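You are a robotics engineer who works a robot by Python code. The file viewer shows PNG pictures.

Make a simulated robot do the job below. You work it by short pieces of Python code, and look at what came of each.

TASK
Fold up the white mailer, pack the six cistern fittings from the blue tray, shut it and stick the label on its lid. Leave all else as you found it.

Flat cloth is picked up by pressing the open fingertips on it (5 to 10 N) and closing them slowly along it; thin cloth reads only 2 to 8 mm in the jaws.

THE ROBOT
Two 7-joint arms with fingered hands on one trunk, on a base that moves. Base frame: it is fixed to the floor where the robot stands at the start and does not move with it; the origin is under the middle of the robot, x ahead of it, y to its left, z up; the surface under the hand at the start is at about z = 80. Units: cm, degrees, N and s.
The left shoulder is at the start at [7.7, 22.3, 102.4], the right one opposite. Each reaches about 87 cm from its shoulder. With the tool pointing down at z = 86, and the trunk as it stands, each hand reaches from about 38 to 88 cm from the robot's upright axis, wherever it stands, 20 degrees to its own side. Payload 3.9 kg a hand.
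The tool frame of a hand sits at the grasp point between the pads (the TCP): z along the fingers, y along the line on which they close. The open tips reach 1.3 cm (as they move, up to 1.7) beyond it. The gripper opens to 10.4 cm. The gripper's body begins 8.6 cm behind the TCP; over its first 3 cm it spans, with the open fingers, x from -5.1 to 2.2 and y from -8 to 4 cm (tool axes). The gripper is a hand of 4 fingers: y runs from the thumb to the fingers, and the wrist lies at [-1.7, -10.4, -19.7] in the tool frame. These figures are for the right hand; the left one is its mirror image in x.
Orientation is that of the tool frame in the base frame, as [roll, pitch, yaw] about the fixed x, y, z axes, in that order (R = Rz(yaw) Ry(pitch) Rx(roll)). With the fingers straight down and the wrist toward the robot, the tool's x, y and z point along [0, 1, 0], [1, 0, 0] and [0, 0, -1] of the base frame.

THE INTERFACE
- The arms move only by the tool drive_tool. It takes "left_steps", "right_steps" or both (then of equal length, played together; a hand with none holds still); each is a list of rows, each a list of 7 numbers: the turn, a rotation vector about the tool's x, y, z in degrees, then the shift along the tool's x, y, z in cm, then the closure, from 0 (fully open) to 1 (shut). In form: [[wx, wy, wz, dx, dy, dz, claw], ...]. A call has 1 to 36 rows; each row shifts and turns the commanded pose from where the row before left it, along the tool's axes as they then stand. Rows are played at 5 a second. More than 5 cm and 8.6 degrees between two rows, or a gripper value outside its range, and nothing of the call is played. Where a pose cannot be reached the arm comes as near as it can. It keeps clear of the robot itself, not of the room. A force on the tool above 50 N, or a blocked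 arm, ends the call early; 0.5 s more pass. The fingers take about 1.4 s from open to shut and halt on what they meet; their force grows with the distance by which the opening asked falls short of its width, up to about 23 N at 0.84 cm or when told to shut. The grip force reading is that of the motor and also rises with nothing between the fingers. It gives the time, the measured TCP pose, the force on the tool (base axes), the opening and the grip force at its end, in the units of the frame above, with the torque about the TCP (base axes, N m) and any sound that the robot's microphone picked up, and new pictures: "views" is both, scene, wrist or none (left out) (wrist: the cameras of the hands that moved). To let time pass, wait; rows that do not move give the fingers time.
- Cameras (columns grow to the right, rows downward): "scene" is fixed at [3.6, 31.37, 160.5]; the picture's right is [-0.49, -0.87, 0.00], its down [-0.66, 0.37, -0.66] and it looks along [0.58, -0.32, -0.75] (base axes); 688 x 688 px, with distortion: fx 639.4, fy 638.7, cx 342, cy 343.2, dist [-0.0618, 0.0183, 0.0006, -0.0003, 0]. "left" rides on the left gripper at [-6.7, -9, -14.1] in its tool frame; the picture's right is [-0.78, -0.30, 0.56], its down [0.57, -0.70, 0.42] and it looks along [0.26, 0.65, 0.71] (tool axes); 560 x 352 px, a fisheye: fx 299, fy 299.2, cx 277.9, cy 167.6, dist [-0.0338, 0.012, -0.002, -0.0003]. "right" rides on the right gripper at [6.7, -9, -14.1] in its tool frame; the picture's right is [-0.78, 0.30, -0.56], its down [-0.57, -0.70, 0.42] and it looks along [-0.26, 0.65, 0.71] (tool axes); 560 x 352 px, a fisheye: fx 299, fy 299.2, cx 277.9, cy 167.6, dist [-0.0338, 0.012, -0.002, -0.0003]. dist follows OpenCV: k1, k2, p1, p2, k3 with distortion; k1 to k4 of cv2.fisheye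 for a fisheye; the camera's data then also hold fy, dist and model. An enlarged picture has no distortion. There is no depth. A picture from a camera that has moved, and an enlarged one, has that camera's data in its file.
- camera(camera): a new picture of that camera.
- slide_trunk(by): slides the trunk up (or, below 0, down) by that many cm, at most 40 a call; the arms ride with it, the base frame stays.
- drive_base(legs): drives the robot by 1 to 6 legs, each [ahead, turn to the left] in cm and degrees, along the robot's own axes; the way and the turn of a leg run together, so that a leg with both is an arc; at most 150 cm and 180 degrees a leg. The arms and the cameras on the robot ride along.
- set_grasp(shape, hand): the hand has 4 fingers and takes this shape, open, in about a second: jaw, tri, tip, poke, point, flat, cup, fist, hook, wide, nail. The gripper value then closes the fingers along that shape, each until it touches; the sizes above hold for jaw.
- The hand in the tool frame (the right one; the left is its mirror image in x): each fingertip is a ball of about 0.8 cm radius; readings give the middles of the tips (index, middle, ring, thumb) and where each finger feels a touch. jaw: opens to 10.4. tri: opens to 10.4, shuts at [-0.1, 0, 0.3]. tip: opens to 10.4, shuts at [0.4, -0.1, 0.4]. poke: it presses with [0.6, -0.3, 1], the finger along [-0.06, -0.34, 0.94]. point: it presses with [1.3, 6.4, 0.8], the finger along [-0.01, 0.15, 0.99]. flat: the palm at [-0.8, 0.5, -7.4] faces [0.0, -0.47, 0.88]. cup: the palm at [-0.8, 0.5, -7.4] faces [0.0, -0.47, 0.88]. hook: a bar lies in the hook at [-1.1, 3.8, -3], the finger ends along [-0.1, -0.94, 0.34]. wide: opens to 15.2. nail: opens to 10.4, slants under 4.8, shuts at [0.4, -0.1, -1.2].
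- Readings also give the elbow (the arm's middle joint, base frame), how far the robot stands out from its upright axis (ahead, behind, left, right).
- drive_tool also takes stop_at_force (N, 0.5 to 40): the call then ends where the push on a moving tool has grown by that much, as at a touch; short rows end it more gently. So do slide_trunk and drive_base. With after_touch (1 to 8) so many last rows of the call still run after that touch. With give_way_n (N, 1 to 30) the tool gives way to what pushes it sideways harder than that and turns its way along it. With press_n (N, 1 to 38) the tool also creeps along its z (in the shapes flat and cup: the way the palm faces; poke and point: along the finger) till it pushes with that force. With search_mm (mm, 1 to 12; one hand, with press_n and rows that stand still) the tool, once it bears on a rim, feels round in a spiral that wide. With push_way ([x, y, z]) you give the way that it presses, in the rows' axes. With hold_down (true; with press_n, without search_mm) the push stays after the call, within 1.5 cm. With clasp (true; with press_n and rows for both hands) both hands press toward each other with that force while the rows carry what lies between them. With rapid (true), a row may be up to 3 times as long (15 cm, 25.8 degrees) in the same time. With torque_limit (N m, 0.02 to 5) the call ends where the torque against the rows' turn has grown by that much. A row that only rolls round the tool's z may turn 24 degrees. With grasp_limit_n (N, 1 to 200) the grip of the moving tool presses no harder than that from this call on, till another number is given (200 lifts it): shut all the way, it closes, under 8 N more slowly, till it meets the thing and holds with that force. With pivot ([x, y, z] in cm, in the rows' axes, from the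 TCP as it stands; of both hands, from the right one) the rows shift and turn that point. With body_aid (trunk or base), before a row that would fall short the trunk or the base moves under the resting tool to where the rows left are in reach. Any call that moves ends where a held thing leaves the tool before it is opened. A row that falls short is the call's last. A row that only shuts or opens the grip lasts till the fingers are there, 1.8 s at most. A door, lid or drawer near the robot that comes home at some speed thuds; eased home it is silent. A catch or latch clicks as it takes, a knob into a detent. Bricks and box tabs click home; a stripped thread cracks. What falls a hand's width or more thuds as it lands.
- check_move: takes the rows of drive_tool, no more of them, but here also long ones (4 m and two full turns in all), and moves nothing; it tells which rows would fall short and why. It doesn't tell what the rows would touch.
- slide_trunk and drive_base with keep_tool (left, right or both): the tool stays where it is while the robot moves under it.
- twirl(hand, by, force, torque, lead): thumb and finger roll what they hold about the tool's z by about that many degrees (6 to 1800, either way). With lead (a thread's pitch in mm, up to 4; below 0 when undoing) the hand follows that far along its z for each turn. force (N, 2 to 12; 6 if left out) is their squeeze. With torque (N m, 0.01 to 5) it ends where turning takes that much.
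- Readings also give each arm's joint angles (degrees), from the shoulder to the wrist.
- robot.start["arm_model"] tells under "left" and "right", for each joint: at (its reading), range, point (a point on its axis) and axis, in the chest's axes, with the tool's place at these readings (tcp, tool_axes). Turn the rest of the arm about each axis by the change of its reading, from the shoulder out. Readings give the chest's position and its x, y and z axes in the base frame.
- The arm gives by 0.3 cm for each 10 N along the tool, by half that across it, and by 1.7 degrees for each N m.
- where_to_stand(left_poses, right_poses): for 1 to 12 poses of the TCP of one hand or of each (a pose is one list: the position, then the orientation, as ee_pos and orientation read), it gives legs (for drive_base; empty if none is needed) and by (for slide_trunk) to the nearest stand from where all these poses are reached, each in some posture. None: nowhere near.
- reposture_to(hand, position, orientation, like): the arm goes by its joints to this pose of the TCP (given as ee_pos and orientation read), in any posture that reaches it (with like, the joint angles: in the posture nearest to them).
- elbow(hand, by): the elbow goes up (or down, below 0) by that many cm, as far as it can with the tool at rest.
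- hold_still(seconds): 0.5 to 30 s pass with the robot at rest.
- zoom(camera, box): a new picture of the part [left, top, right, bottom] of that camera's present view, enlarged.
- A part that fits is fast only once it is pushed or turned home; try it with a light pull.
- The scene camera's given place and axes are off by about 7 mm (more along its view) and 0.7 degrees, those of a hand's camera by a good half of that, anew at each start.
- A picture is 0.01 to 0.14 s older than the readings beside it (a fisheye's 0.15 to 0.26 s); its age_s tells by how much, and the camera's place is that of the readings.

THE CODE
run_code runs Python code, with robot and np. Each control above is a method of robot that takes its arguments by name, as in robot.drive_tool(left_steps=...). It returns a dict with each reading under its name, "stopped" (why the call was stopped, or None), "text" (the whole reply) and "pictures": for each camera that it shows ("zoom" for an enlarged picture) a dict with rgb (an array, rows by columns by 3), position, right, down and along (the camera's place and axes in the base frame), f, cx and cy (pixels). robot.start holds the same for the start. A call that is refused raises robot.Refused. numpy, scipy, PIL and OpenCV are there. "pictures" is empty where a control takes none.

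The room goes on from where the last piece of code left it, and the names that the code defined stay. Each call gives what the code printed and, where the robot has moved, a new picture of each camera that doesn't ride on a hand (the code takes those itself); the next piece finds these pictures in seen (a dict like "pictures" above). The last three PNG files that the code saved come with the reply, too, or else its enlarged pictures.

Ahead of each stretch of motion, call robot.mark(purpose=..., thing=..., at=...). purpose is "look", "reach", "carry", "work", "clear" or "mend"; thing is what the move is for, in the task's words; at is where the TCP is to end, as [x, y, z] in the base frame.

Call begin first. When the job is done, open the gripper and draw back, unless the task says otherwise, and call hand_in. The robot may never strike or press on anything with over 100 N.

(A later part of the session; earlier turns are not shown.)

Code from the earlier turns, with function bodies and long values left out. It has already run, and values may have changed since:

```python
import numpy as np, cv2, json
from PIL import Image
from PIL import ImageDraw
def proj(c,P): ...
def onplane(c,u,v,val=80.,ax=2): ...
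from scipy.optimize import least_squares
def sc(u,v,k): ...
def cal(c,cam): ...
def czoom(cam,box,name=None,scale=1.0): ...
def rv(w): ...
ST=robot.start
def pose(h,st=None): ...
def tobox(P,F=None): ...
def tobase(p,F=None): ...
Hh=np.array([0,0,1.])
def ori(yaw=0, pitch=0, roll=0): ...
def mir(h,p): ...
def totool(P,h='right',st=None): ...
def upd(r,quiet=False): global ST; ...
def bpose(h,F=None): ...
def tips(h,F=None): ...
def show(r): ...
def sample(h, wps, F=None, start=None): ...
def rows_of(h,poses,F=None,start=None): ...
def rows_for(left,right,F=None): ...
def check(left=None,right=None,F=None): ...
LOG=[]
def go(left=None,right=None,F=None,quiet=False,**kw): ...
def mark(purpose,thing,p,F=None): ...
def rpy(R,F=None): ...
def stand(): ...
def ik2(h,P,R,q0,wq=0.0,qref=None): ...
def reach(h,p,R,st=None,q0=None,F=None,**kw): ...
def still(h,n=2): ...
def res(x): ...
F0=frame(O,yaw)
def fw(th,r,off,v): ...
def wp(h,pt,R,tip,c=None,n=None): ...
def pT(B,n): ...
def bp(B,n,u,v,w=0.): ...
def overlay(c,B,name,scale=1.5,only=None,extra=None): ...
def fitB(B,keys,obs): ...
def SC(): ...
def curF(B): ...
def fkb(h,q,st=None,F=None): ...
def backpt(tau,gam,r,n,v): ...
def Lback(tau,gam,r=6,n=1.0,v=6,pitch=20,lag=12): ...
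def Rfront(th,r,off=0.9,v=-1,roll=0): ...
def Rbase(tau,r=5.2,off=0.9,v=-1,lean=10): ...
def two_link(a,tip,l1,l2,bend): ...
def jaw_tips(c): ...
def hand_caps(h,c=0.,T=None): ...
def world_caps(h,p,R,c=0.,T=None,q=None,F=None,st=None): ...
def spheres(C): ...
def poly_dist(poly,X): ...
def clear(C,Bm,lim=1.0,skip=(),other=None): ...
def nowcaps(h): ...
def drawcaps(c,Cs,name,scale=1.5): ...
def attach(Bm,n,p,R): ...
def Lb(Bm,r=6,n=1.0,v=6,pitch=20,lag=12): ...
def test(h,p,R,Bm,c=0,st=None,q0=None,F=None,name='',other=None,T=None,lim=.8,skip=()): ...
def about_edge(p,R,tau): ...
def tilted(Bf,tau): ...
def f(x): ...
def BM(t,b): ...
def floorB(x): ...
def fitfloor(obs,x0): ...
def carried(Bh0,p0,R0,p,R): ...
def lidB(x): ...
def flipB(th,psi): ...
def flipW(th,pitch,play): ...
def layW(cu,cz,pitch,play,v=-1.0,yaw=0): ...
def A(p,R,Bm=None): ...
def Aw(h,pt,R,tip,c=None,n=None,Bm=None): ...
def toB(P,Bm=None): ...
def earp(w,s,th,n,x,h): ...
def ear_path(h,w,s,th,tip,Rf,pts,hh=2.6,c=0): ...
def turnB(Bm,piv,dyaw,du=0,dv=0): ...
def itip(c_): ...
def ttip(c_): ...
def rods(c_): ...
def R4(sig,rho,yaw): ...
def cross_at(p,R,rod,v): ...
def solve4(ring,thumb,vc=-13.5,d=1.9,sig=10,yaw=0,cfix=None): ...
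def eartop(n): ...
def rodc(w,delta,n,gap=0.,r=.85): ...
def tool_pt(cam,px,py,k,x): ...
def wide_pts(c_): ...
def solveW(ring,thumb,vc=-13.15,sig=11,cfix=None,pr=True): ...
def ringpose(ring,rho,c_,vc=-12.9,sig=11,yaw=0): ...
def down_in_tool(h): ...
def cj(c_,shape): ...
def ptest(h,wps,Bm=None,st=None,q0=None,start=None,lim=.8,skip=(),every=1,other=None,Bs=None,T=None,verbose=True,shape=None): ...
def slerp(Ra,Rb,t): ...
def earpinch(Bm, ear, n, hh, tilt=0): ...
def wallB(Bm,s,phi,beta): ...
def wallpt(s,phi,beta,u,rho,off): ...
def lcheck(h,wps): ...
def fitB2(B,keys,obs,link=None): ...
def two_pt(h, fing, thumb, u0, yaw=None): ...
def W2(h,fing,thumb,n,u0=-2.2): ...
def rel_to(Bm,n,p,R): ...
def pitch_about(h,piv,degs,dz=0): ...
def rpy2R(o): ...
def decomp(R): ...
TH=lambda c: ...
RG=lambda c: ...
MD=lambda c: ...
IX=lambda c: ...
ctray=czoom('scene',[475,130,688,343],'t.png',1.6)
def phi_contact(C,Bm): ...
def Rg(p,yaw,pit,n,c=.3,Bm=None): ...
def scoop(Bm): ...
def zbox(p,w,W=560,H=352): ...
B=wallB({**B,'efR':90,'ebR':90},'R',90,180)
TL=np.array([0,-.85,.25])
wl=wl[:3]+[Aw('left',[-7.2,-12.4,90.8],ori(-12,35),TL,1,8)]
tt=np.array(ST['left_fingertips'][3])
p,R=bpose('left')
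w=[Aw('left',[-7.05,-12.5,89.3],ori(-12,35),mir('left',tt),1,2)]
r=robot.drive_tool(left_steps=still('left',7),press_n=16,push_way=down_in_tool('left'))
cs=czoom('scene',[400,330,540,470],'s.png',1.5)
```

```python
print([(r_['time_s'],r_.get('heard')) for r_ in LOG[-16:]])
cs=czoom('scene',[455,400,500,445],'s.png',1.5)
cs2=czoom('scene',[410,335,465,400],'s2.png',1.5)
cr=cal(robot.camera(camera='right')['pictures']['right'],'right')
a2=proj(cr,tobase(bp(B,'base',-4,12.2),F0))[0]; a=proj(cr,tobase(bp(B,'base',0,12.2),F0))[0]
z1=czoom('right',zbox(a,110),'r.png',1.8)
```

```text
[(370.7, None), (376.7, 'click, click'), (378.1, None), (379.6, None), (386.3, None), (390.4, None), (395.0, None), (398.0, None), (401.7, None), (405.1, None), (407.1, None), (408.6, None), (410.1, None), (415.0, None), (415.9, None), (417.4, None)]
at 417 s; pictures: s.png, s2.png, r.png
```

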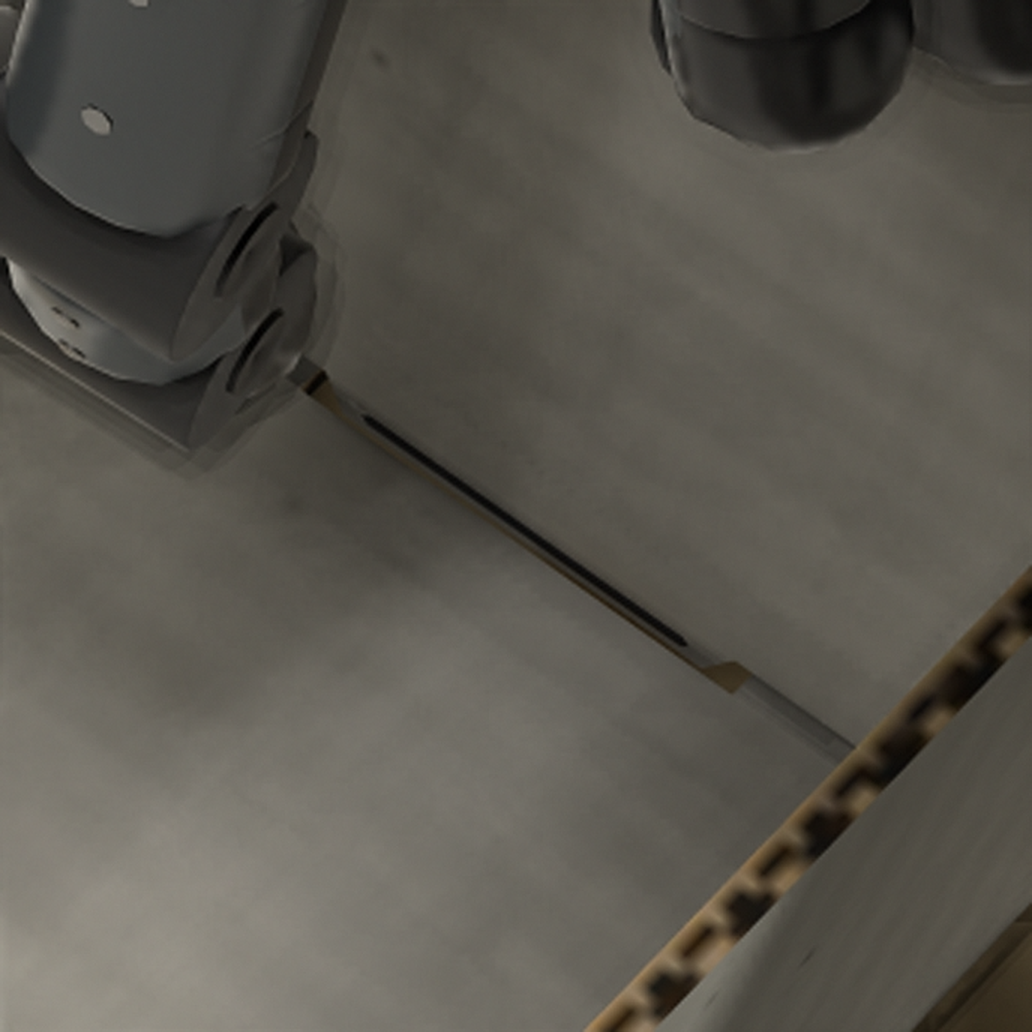

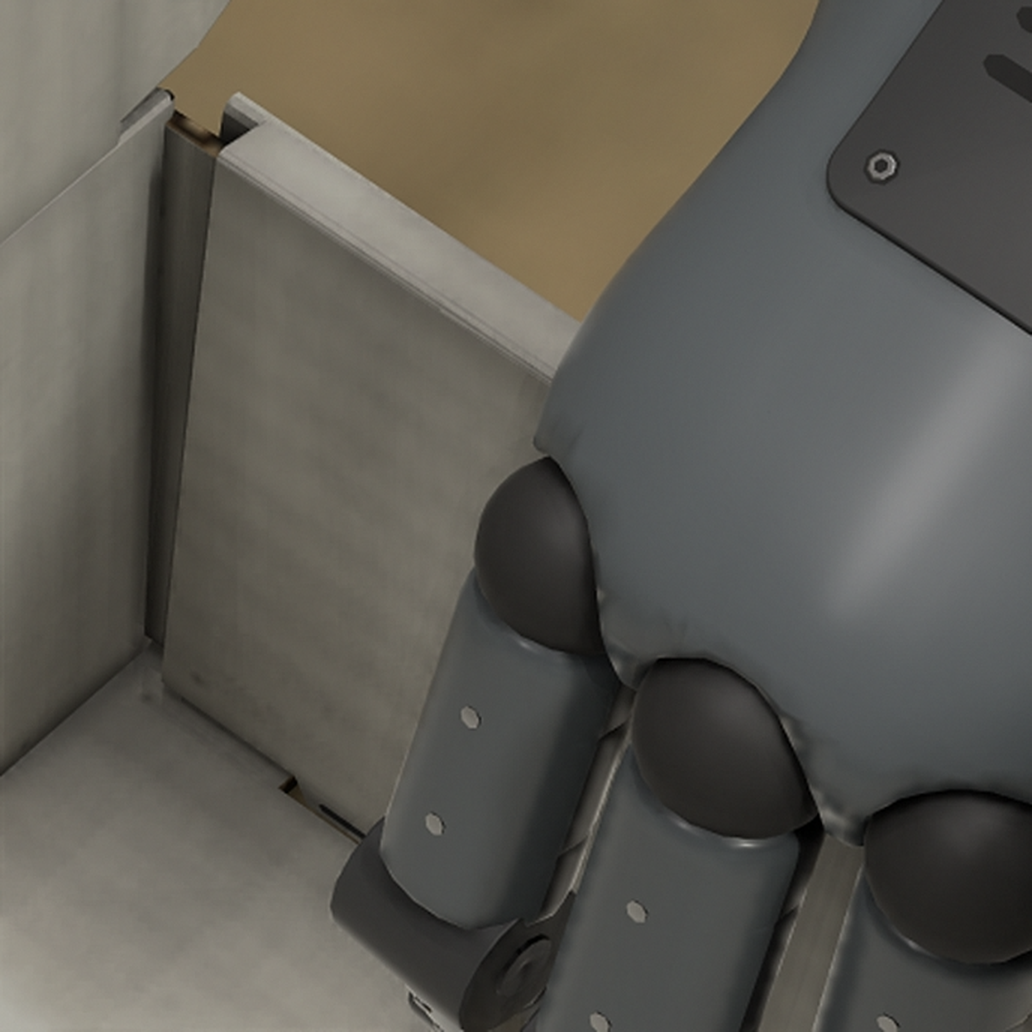

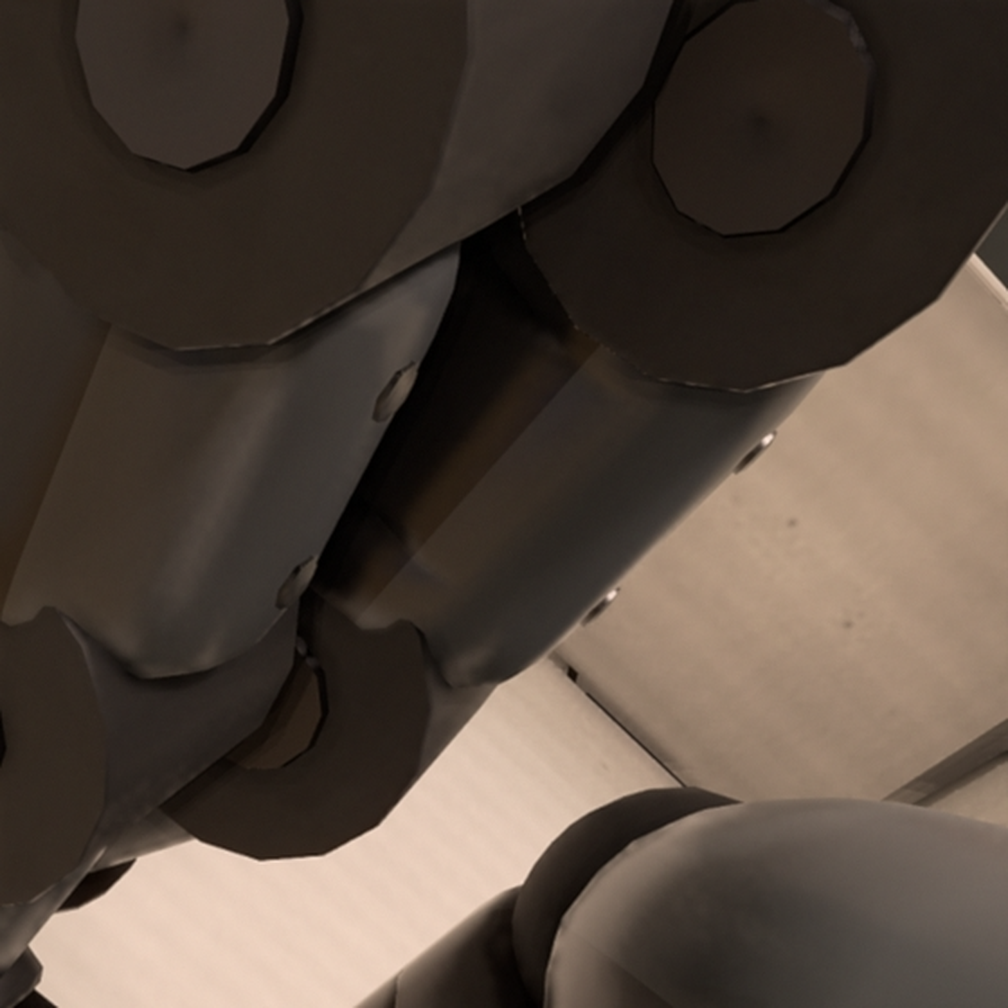

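```python
mark('work','right wall tabs into their slots',bpose('right')[0])
r=robot.drive_tool(right_steps=still('right',4),grasp_limit_n=200); LOG.append(r); upd(r)
if not r.get('heard'):
    r=robot.drive_tool(left_steps=still('left',6),press_n=27,push_way=down_in_tool('left')); LOG.append(r); upd(r)
cs=czoom('scene',[455,400,500,445],'s.png',1.5)
cs2=czoom('scene',[410,335,465,400],'s2.png',1.5)
```

```text
t 418.3 stopped: None
  left jaw tcp [-11.06 -16.27  89.07] F [-3.9  1.1 14.4] w 0.0 gf 22.9 q [ 103   -3 -111   86   25  -80  130]
  right wide tcp [ -4.79 -15.9   81.84] F [ 3.  -2.1  1.5] w 0.85 gf 23.0 q [ 33  48 -18  86  87 -92 -67]
  * left_mean force [-3.69, 0.23, 14.92]
  * left_touch [None, None, None, [-0.01, 0.26, 0.59]]
  * right_mean force [3.7, 0.16, 1.8]
  * right_touch [[0.83, 0.73, 0.4], [-1.1, 0.71, 0.27], [-3.1, 0.74, -0.06], [-0.08, -0.14, 0.11]]
  * right joints allow a turn about the tool's z of [50.0, -120.0]
t 419.8 stopped: None
  left jaw tcp [-11.17 -16.31  88.7 ] F [-8.3  1.5 26.7] w 0.0 gf 23.5 q [ 103   -4 -111   86   24  -80  131]
  right wide tcp [ -4.83 -15.91  81.86] F [ 7.4 -1.1 -0.5] w 0.84 gf 22.8 q [ 33  48 -18  85  87 -92 -67]
  * left_mean force [-6.9, -0.25, 23.23]
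  * left_touch [None, None, None, [-0.02, 0.35, 0.6]]
  * right_mean force [5.91, 0.03, 0.19]
  * right_touch [[0.81, 0.7, 0.4], [-1.09, 0.7, 0.29], [-3.09, 0.73, -0.03], [-0.02, -0.29, 0.13]]
  * left joints allow a turn about the tool's z of [130.0, -10.0]
at 420 s; pictures: scene, s.png, s2.png
```

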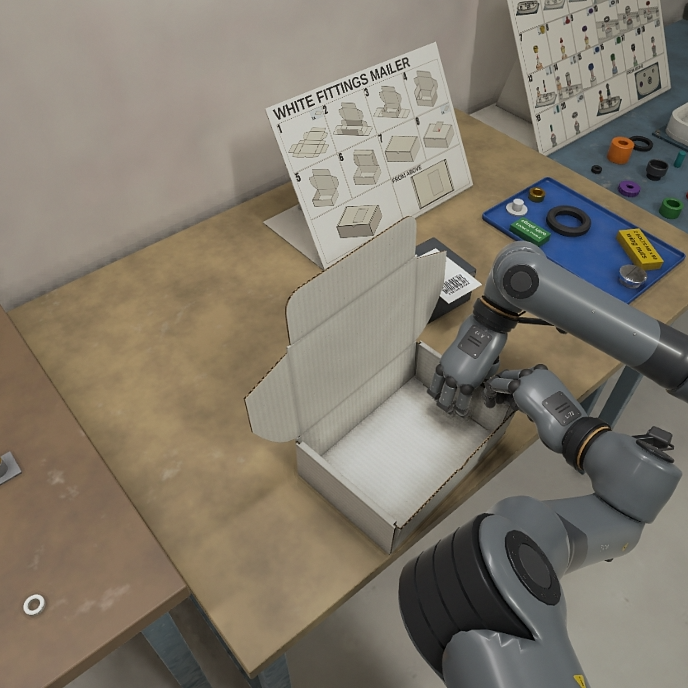

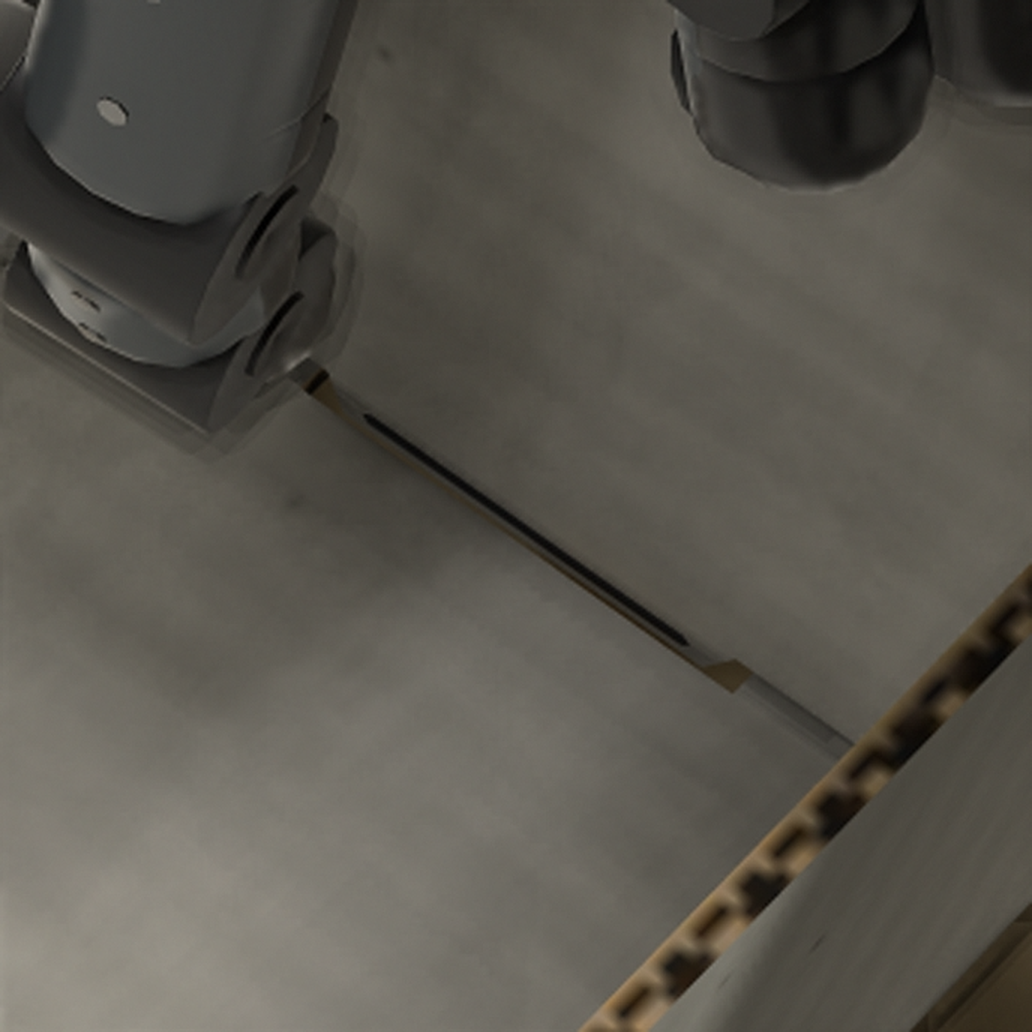

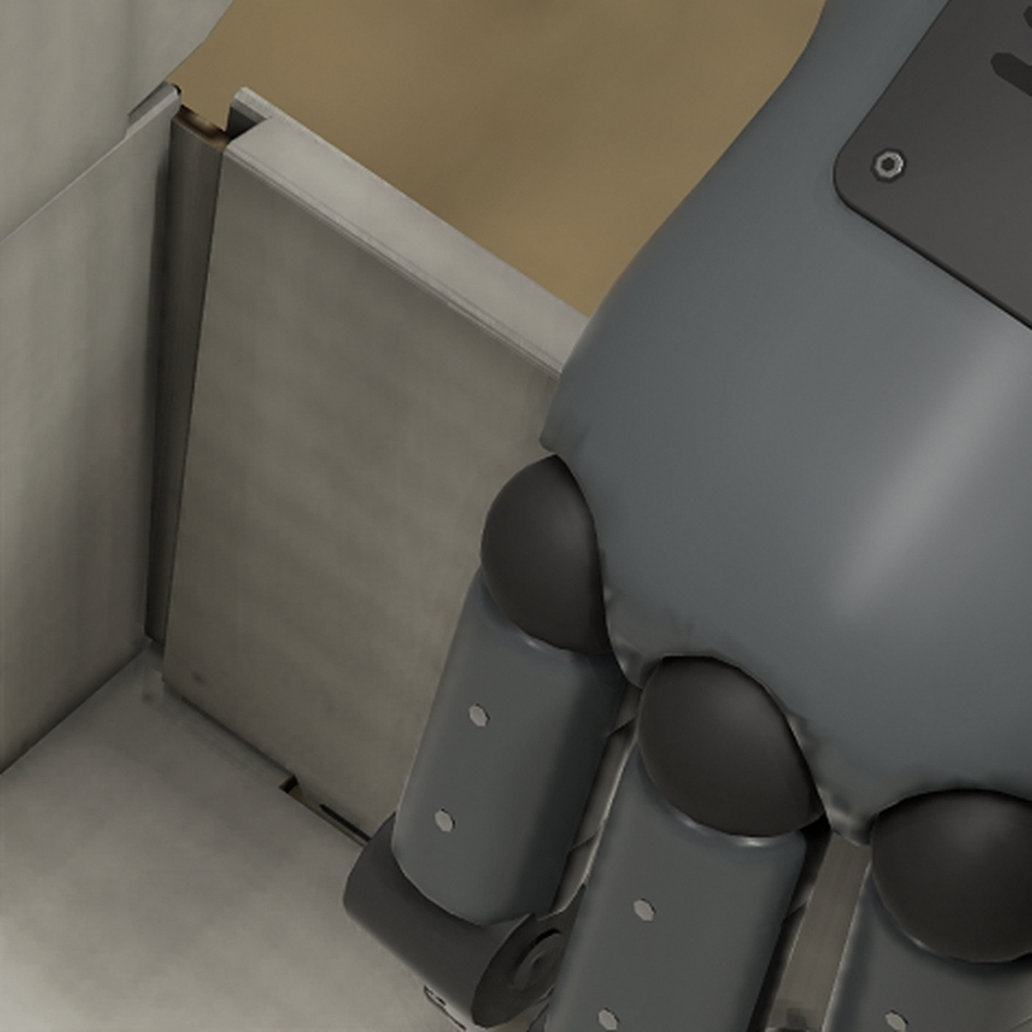

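```python
p,R=bpose('left')
w=[(p+[-.3,0,1.2],R,1,2),(p+[-.5,.1,2.2],R,1,2),(p+[-.5,.1,2.2],R,1,2)]
mark('clear','top of the right wall',w[-1][0])
r=go(left=w)
cs=czoom('scene',[455,400,500,445],'s.png',1.5)
cs2=czoom('scene',[410,335,465,400],'s2.png',1.5)
```

```text
t 421.4 stopped: None
  left jaw tcp [-11.27 -16.12  89.44] F [ 0.8 -0.4 -0.2] w 0.0 gf 22.0 q [  96   -2 -106   86   20  -83  124]
  right wide tcp [ -4.77 -15.91  81.81] F [ 0.1 -0.3  3.1] w 0.89 gf 22.9 q [ 33  48 -18  86  87 -92 -68]
  * left_mean force [-0.15, -0.4, -0.07]
  * right_mean force [-0.04, -0.38, 3.33]
  * right_touch [[0.78, 0.67, 0.47], [-1.07, 0.7, 0.23], [-3.08, 0.67, -0.02], [0.03, -0.23, 0.11]]
  * left joints allow a turn about the tool's z of [120.0, -20.0]
  * heard click, click
at 422 s; pictures: scene, s.png, s2.png
```

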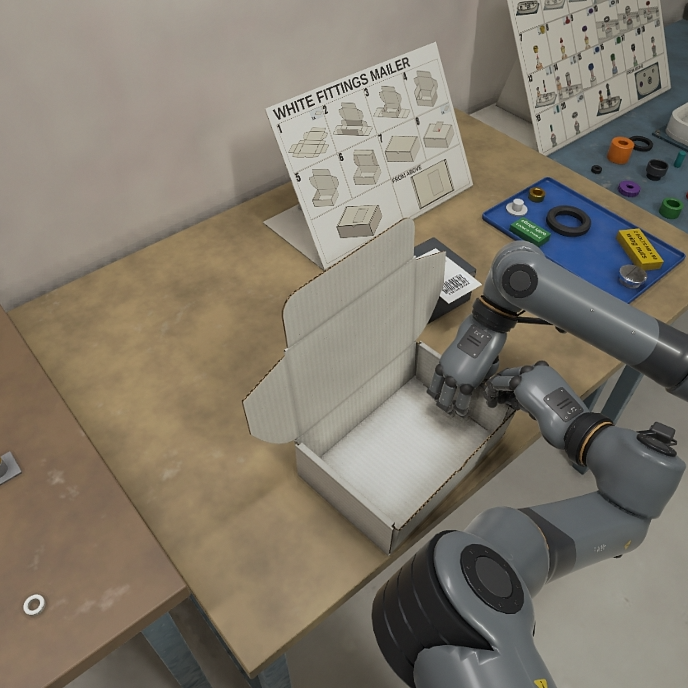

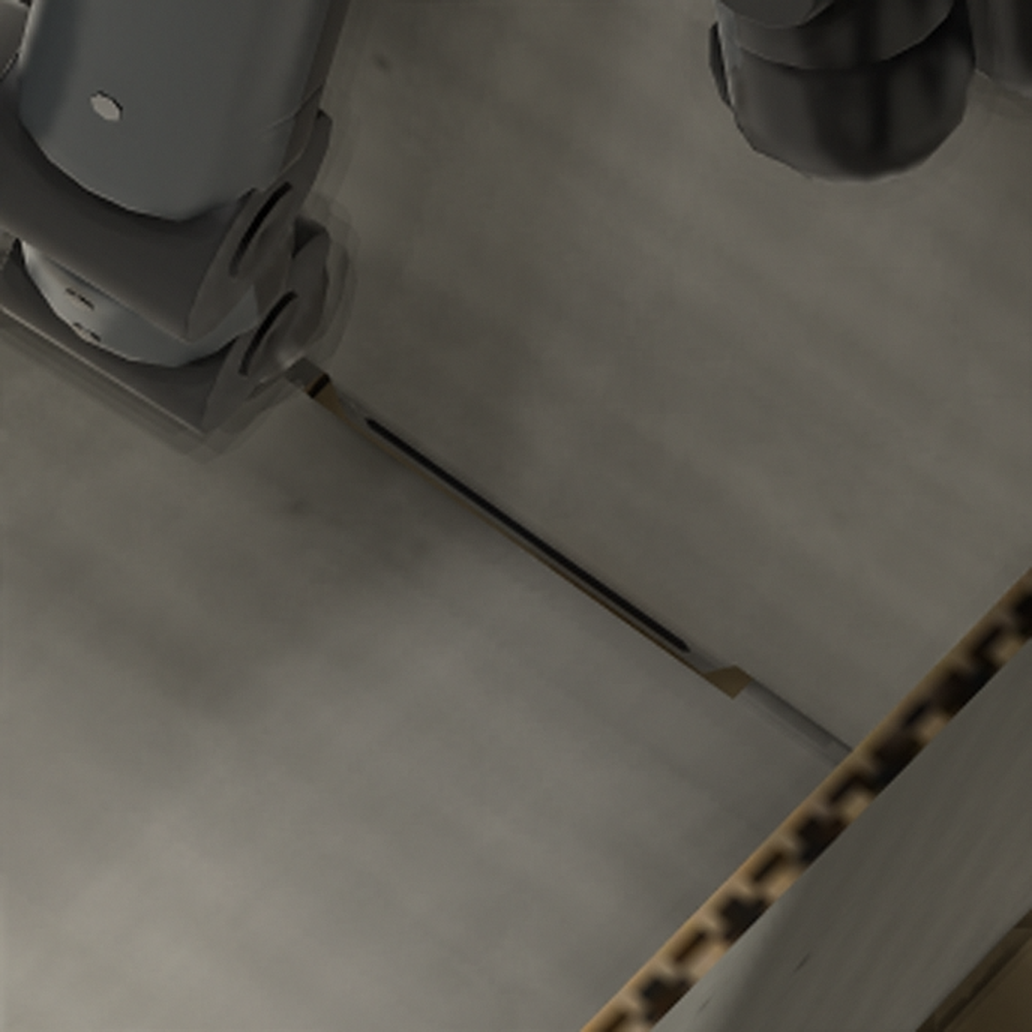

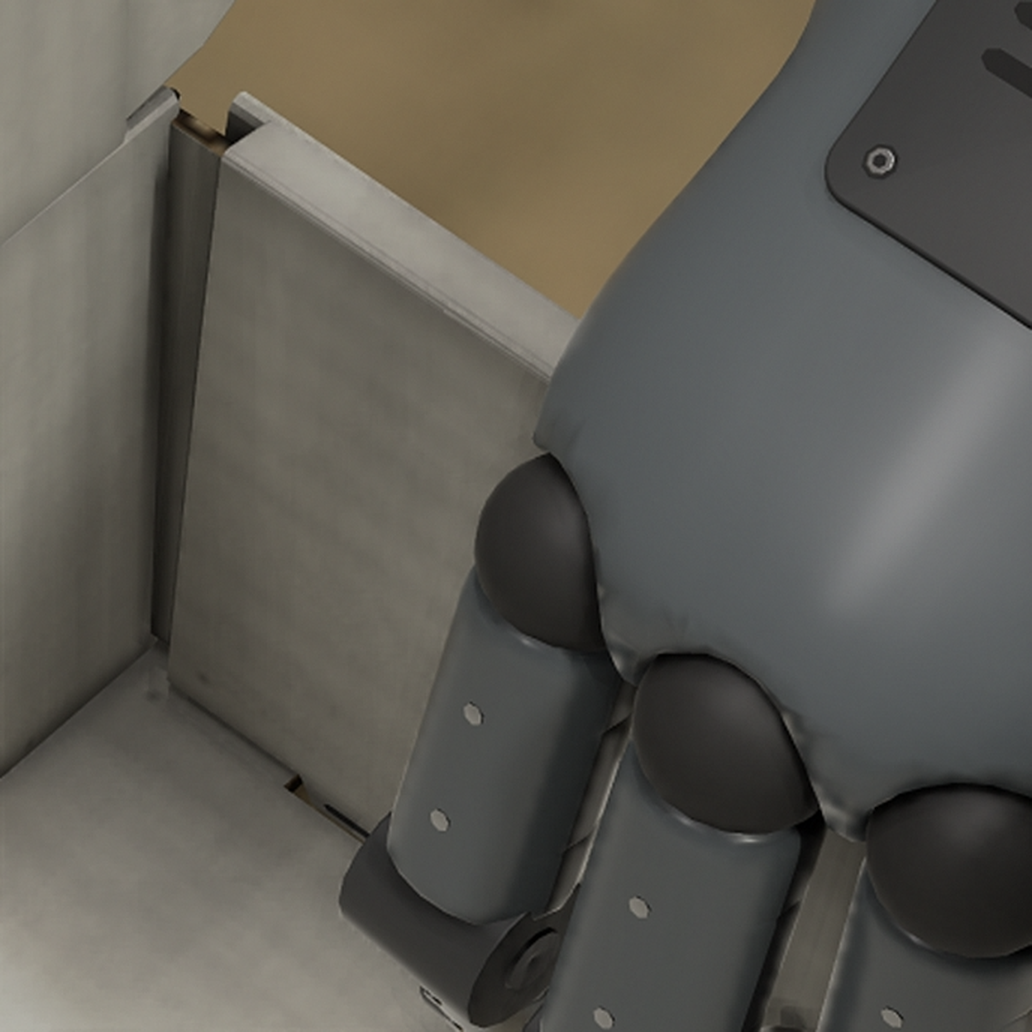

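```python
ct1=czoom('scene',[495,170,605,280],'t1.png',1.6); ct2=czoom('scene',[585,205,685,305],'t2.png',1.6)
```

```text
at 422 s; pictures: t1.png, t2.png
```

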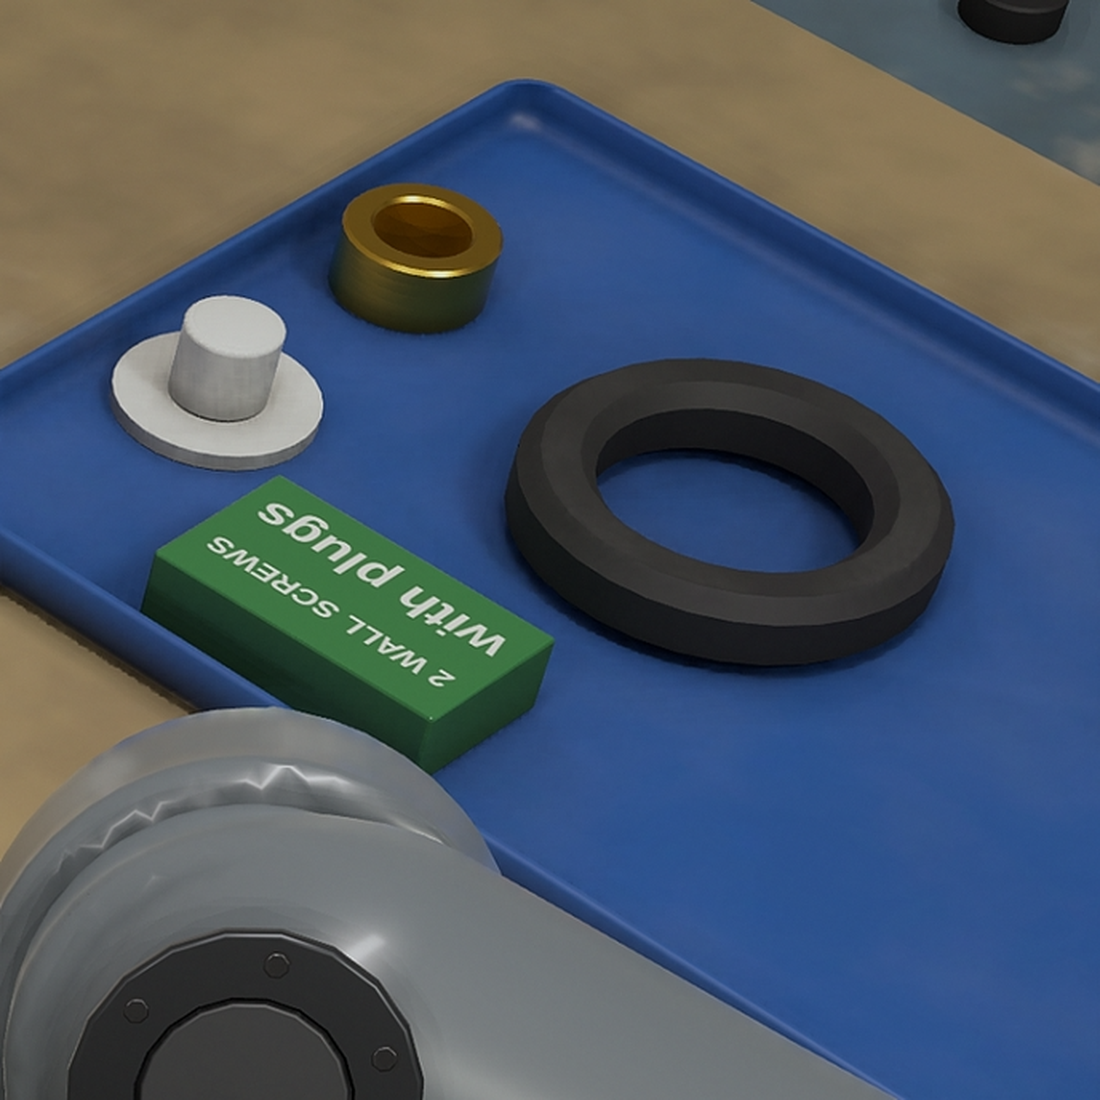

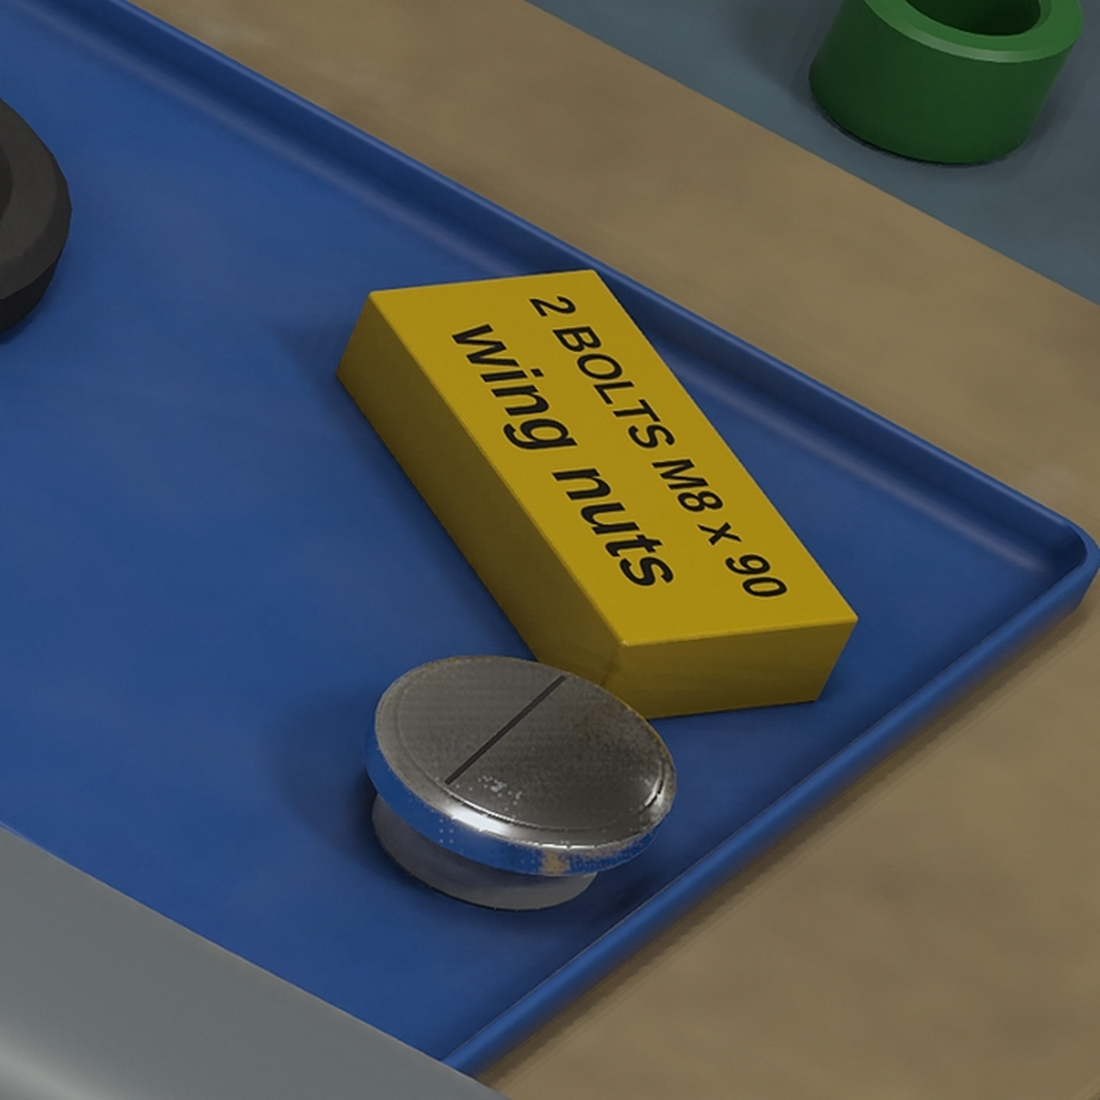

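```python
Z0=80.3
def OP(c,k,px,py,z): return tobox(onplane(c,*sc(px,py,k),z),F0)
def PX(c,k,P): return (proj(c,tobase(np.atleast_2d(P),F0))+.5)*k-.5
def fit_box(obs,x0):
    def corner(x,i,top):
        s=[(1,1),(1,-1),(-1,-1),(-1,1)][i]; return np.array([x[0],x[1],Z0+top*x[5]])+rv(Hh*np.radians(x[2]))@np.array([s[0]*x[3]/2,s[1]*x[4]/2,0])
    s=least_squares(lambda x: np.concatenate([PX(c,k,corner(x,i,t))[0]-[px,py] for c,k,i,t,px,py in obs]),x0); print(np.round(s.x,2),np.round(np.abs(s.fun).max(),1)); return s.x
def fit_cyl(rings,x0):
    # rings: (cam,k,[(px,py)..],index of radius,index of height or None)
    def f(x):
        o=[]
        for c,k,pts,ir,ih in rings:
            for px,py in pts:
                p=OP(c,k,px,py,Z0+(0 if ih is None else x[ih])); o.append(np.hypot(p[0]-x[0],p[1]-x[1])-x[ir])
        return o
    s=least_squares(f,x0); print(np.round(s.x,2),np.round(np.abs(s.fun).max(),2)); return s.x
k=1.6
yel=fit_box([(ct2,k,0,1,371,292),(ct2,k,1,1,594,269),(ct2,k,2,1,858,619),(ct2,k,3,1,625,645),(ct2,k,0,0,337,374),(ct2,k,2,0,818,699)],[0,-66,30,10,4,2])
grn=fit_box([(ct1,k,0,1,157,553),(ct1,k,1,1,279,475),(ct1,k,2,1,554,640),(ct1,k,3,1,430,720),(ct1,k,2,0,535,703),(ctray,k,3,0,316,616)],[15,-57,0,7,3,2])
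brass=fit_cyl([(ct1,k,[(342,222),(415,183),(503,240),(440,277),(375,262),(480,205)],2,3),(ct1,k,[(330,285),(365,320),(420,334),(470,320),(487,300)],2,None)],[24,-62,1.6,2])
plug=fit_cyl([(ct1,k,[(112,383),(150,342),(323,403),(240,457),(160,440),(300,438)],2,3),(ct1,k,[(125,432),(180,463),(240,471),(300,451)],2,None),(ct1,k,[(182,322),(228,296),(287,333),(240,358),(200,347)],4,5),(ct1,k,[(171,392),(200,415),(235,421),(264,405)],4,3)],[23,-57,2,.4,1,2.4])
ring=fit_cyl([(ct1,k,[(519,445),(560,545),(650,603),(760,624),(880,600),(954,530),(930,462),(545,402)],2,3),(ct1,k,[(507,520),(560,595),(650,647),(760,665),(880,638),(935,595)],2,6),(ct1,k,[(597,458),(640,420),(720,409),(810,435),(872,500)],4,3),(ct1,k,[(600,478),(660,451),(730,452),(810,485),(855,535)],4,6)],[14,-64,4.3,1.3,2.8,1.7,.3])
btn=fit_cyl([(ct2,k,[(375,715),(395,680),(480,655),(600,690),(677,775),(640,835),(560,846),(450,815),(395,765)],2,3),(ct2,k,[(375,830),(420,882),(510,910),(575,897)],4,None),(ct2,k,[(368,770),(400,818),(470,860),(560,876),(630,860)],2,5)],[-4,-60,2.4,2.6,2,1.9])
print('tray rim',[np.round(OP(ctray,k,px,py,81.4),1) for px,py in [(40,447),(368,257),(1078,648),(750,902)]],'foot',[np.round(OP(ctray,k,px,py,80.05),1) for px,py in [(38,474),(750,918)]])
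```

```text
[ -1.1  -69.72 -30.61   9.96   4.43   1.89] 1.2
[ 15.86 -57.16   0.55   6.95   3.91   1.56] 3.1
[ 23.07 -68.45   1.71   1.44] 0.05
[-6.969540e+03  1.233425e+04  1.423053e+04  1.110000e+00  1.423060e+04
  3.010000e+00] 1.87
[-36.47  36.18   0.    79.63   0.     1.7   79.63] 0.0
[ -4.77 -61.31   2.47   2.01   1.89   1.35] 0.08
tray rim [array([ 25.5, -53.9,  81.4]), array([ 25.6, -75.2,  81.4]), array([ -7.9, -75.3,  81.4]), array([ -7.9, -53.6,  81.4])] foot [array([ 25.4, -54. ,  80. ]), array([ -7.9, -54.4,  80. ])]
at 422 s; pictures: none, as the robot has not moved
```

```python
a=OP(ct1,k,217,395,80.7); b_=OP(ct1,k,735,500,81.4); print(a,b_)
plug=fit_cyl([(ct1,k,[(112,383),(150,342),(323,403),(240,457),(160,440),(300,438)],2,3),(ct1,k,[(125,432),(180,463),(240,471),(300,451)],2,None),(ct1,k,[(182,322),(228,296),(287,333),(240,358),(200,347)],4,5),(ct1,k,[(171,392),(200,415),(235,421),(264,405)],4,3)],[a[0],a[1],2.2,.3,1,2.])
def fit_ring(x0):
    rings=[([(519,445),(560,545),(650,603),(760,624),(880,600),(954,530),(930,462),(545,402)],2,3),([(507,520),(560,595),(650,647),(760,665),(880,638),(935,595)],2,None),([(597,458),(640,420),(720,409),(810,435),(872,500)],4,3),([(600,478),(660,451),(730,452),(810,485),(855,535)],4,None)]
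    def f(x):
        return [np.hypot(*(OP(ct1,k,px,py,Z0+.3+(0 if ih is None else x[ih]))[:2]-x[:2]))-x[ir] for pts,ir,ih in rings for px,py in pts]
    s=least_squares(f,x0); print(np.round(s.x,2),np.round(np.abs(s.fun).max(),2)); return s.x
ring=fit_ring([b_[0],b_[1],4.3,1,2.8])
def circ(u,v,r_,z): t=np.linspace(0,2*np.pi,40); return np.c_[u+r_*np.cos(t),v+r_*np.sin(t),np.full(40,z)]
def rect(x,z): return np.array([np.array([x[0],x[1],z])+rv(Hh*np.radians(x[2]))@np.array([a*x[3]/2,b*x[4]/2,0]) for a,b in [(1,1),(1,-1),(-1,-1),(-1,1),(1,1)]])
def shapes():
    return [rect(yel,Z0),rect(yel,Z0+yel[5]),rect(grn,Z0),rect(grn,Z0+grn[5]),circ(*brass[:3],Z0),circ(*brass[:3],Z0+brass[3]),circ(*plug[:3],Z0+plug[3]),circ(*plug[:2],plug[4],Z0+plug[5]),
      circ(*ring[:3],Z0+.3+ring[3]),circ(*ring[:2],ring[4],Z0+.3+ring[3]),circ(*btn[:3],Z0+btn[3]),circ(*btn[:2],btn[4],Z0),np.array([[25.5,-53.8,81.4],[25.5,-75.2,81.4],[-7.9,-75.2,81.4],[-7.9,-53.8,81.4],[25.5,-53.8,81.4]])]
def drawS(c,name,scale=1.6,S=None):
    im=Image.fromarray(c['rgb']); im=im.resize((int(im.width*scale),int(im.height*scale)),Image.LANCZOS); d=ImageDraw.Draw(im,'RGBA')
    for P in (S or shapes()):
        P=np.concatenate([np.linspace(a,b,4) for a,b in zip(P[:-1],P[1:])])
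        if ((tobase(P,F0)-c['position'])@c['along']).min()<1: continue
        d.line([tuple(q) for q in PX(c,scale,P)],fill=(255,0,0,200),width=1)
    im.save(name)
drawS(ctray,'t.png')
cb=czoom('scene',[280,60,480,260],'b.png',1.7)
```

```text
[ 22.83113709 -61.67043167  80.7       ] [ 13.20872297 -66.33460015  81.4       ]
[ 22.89 -61.74   2.18   0.4    1.04   2.06] 0.1
[ 13.28 -66.27   4.39   1.04   2.78] 0.23
at 422 s; pictures: t.png, b.png
```

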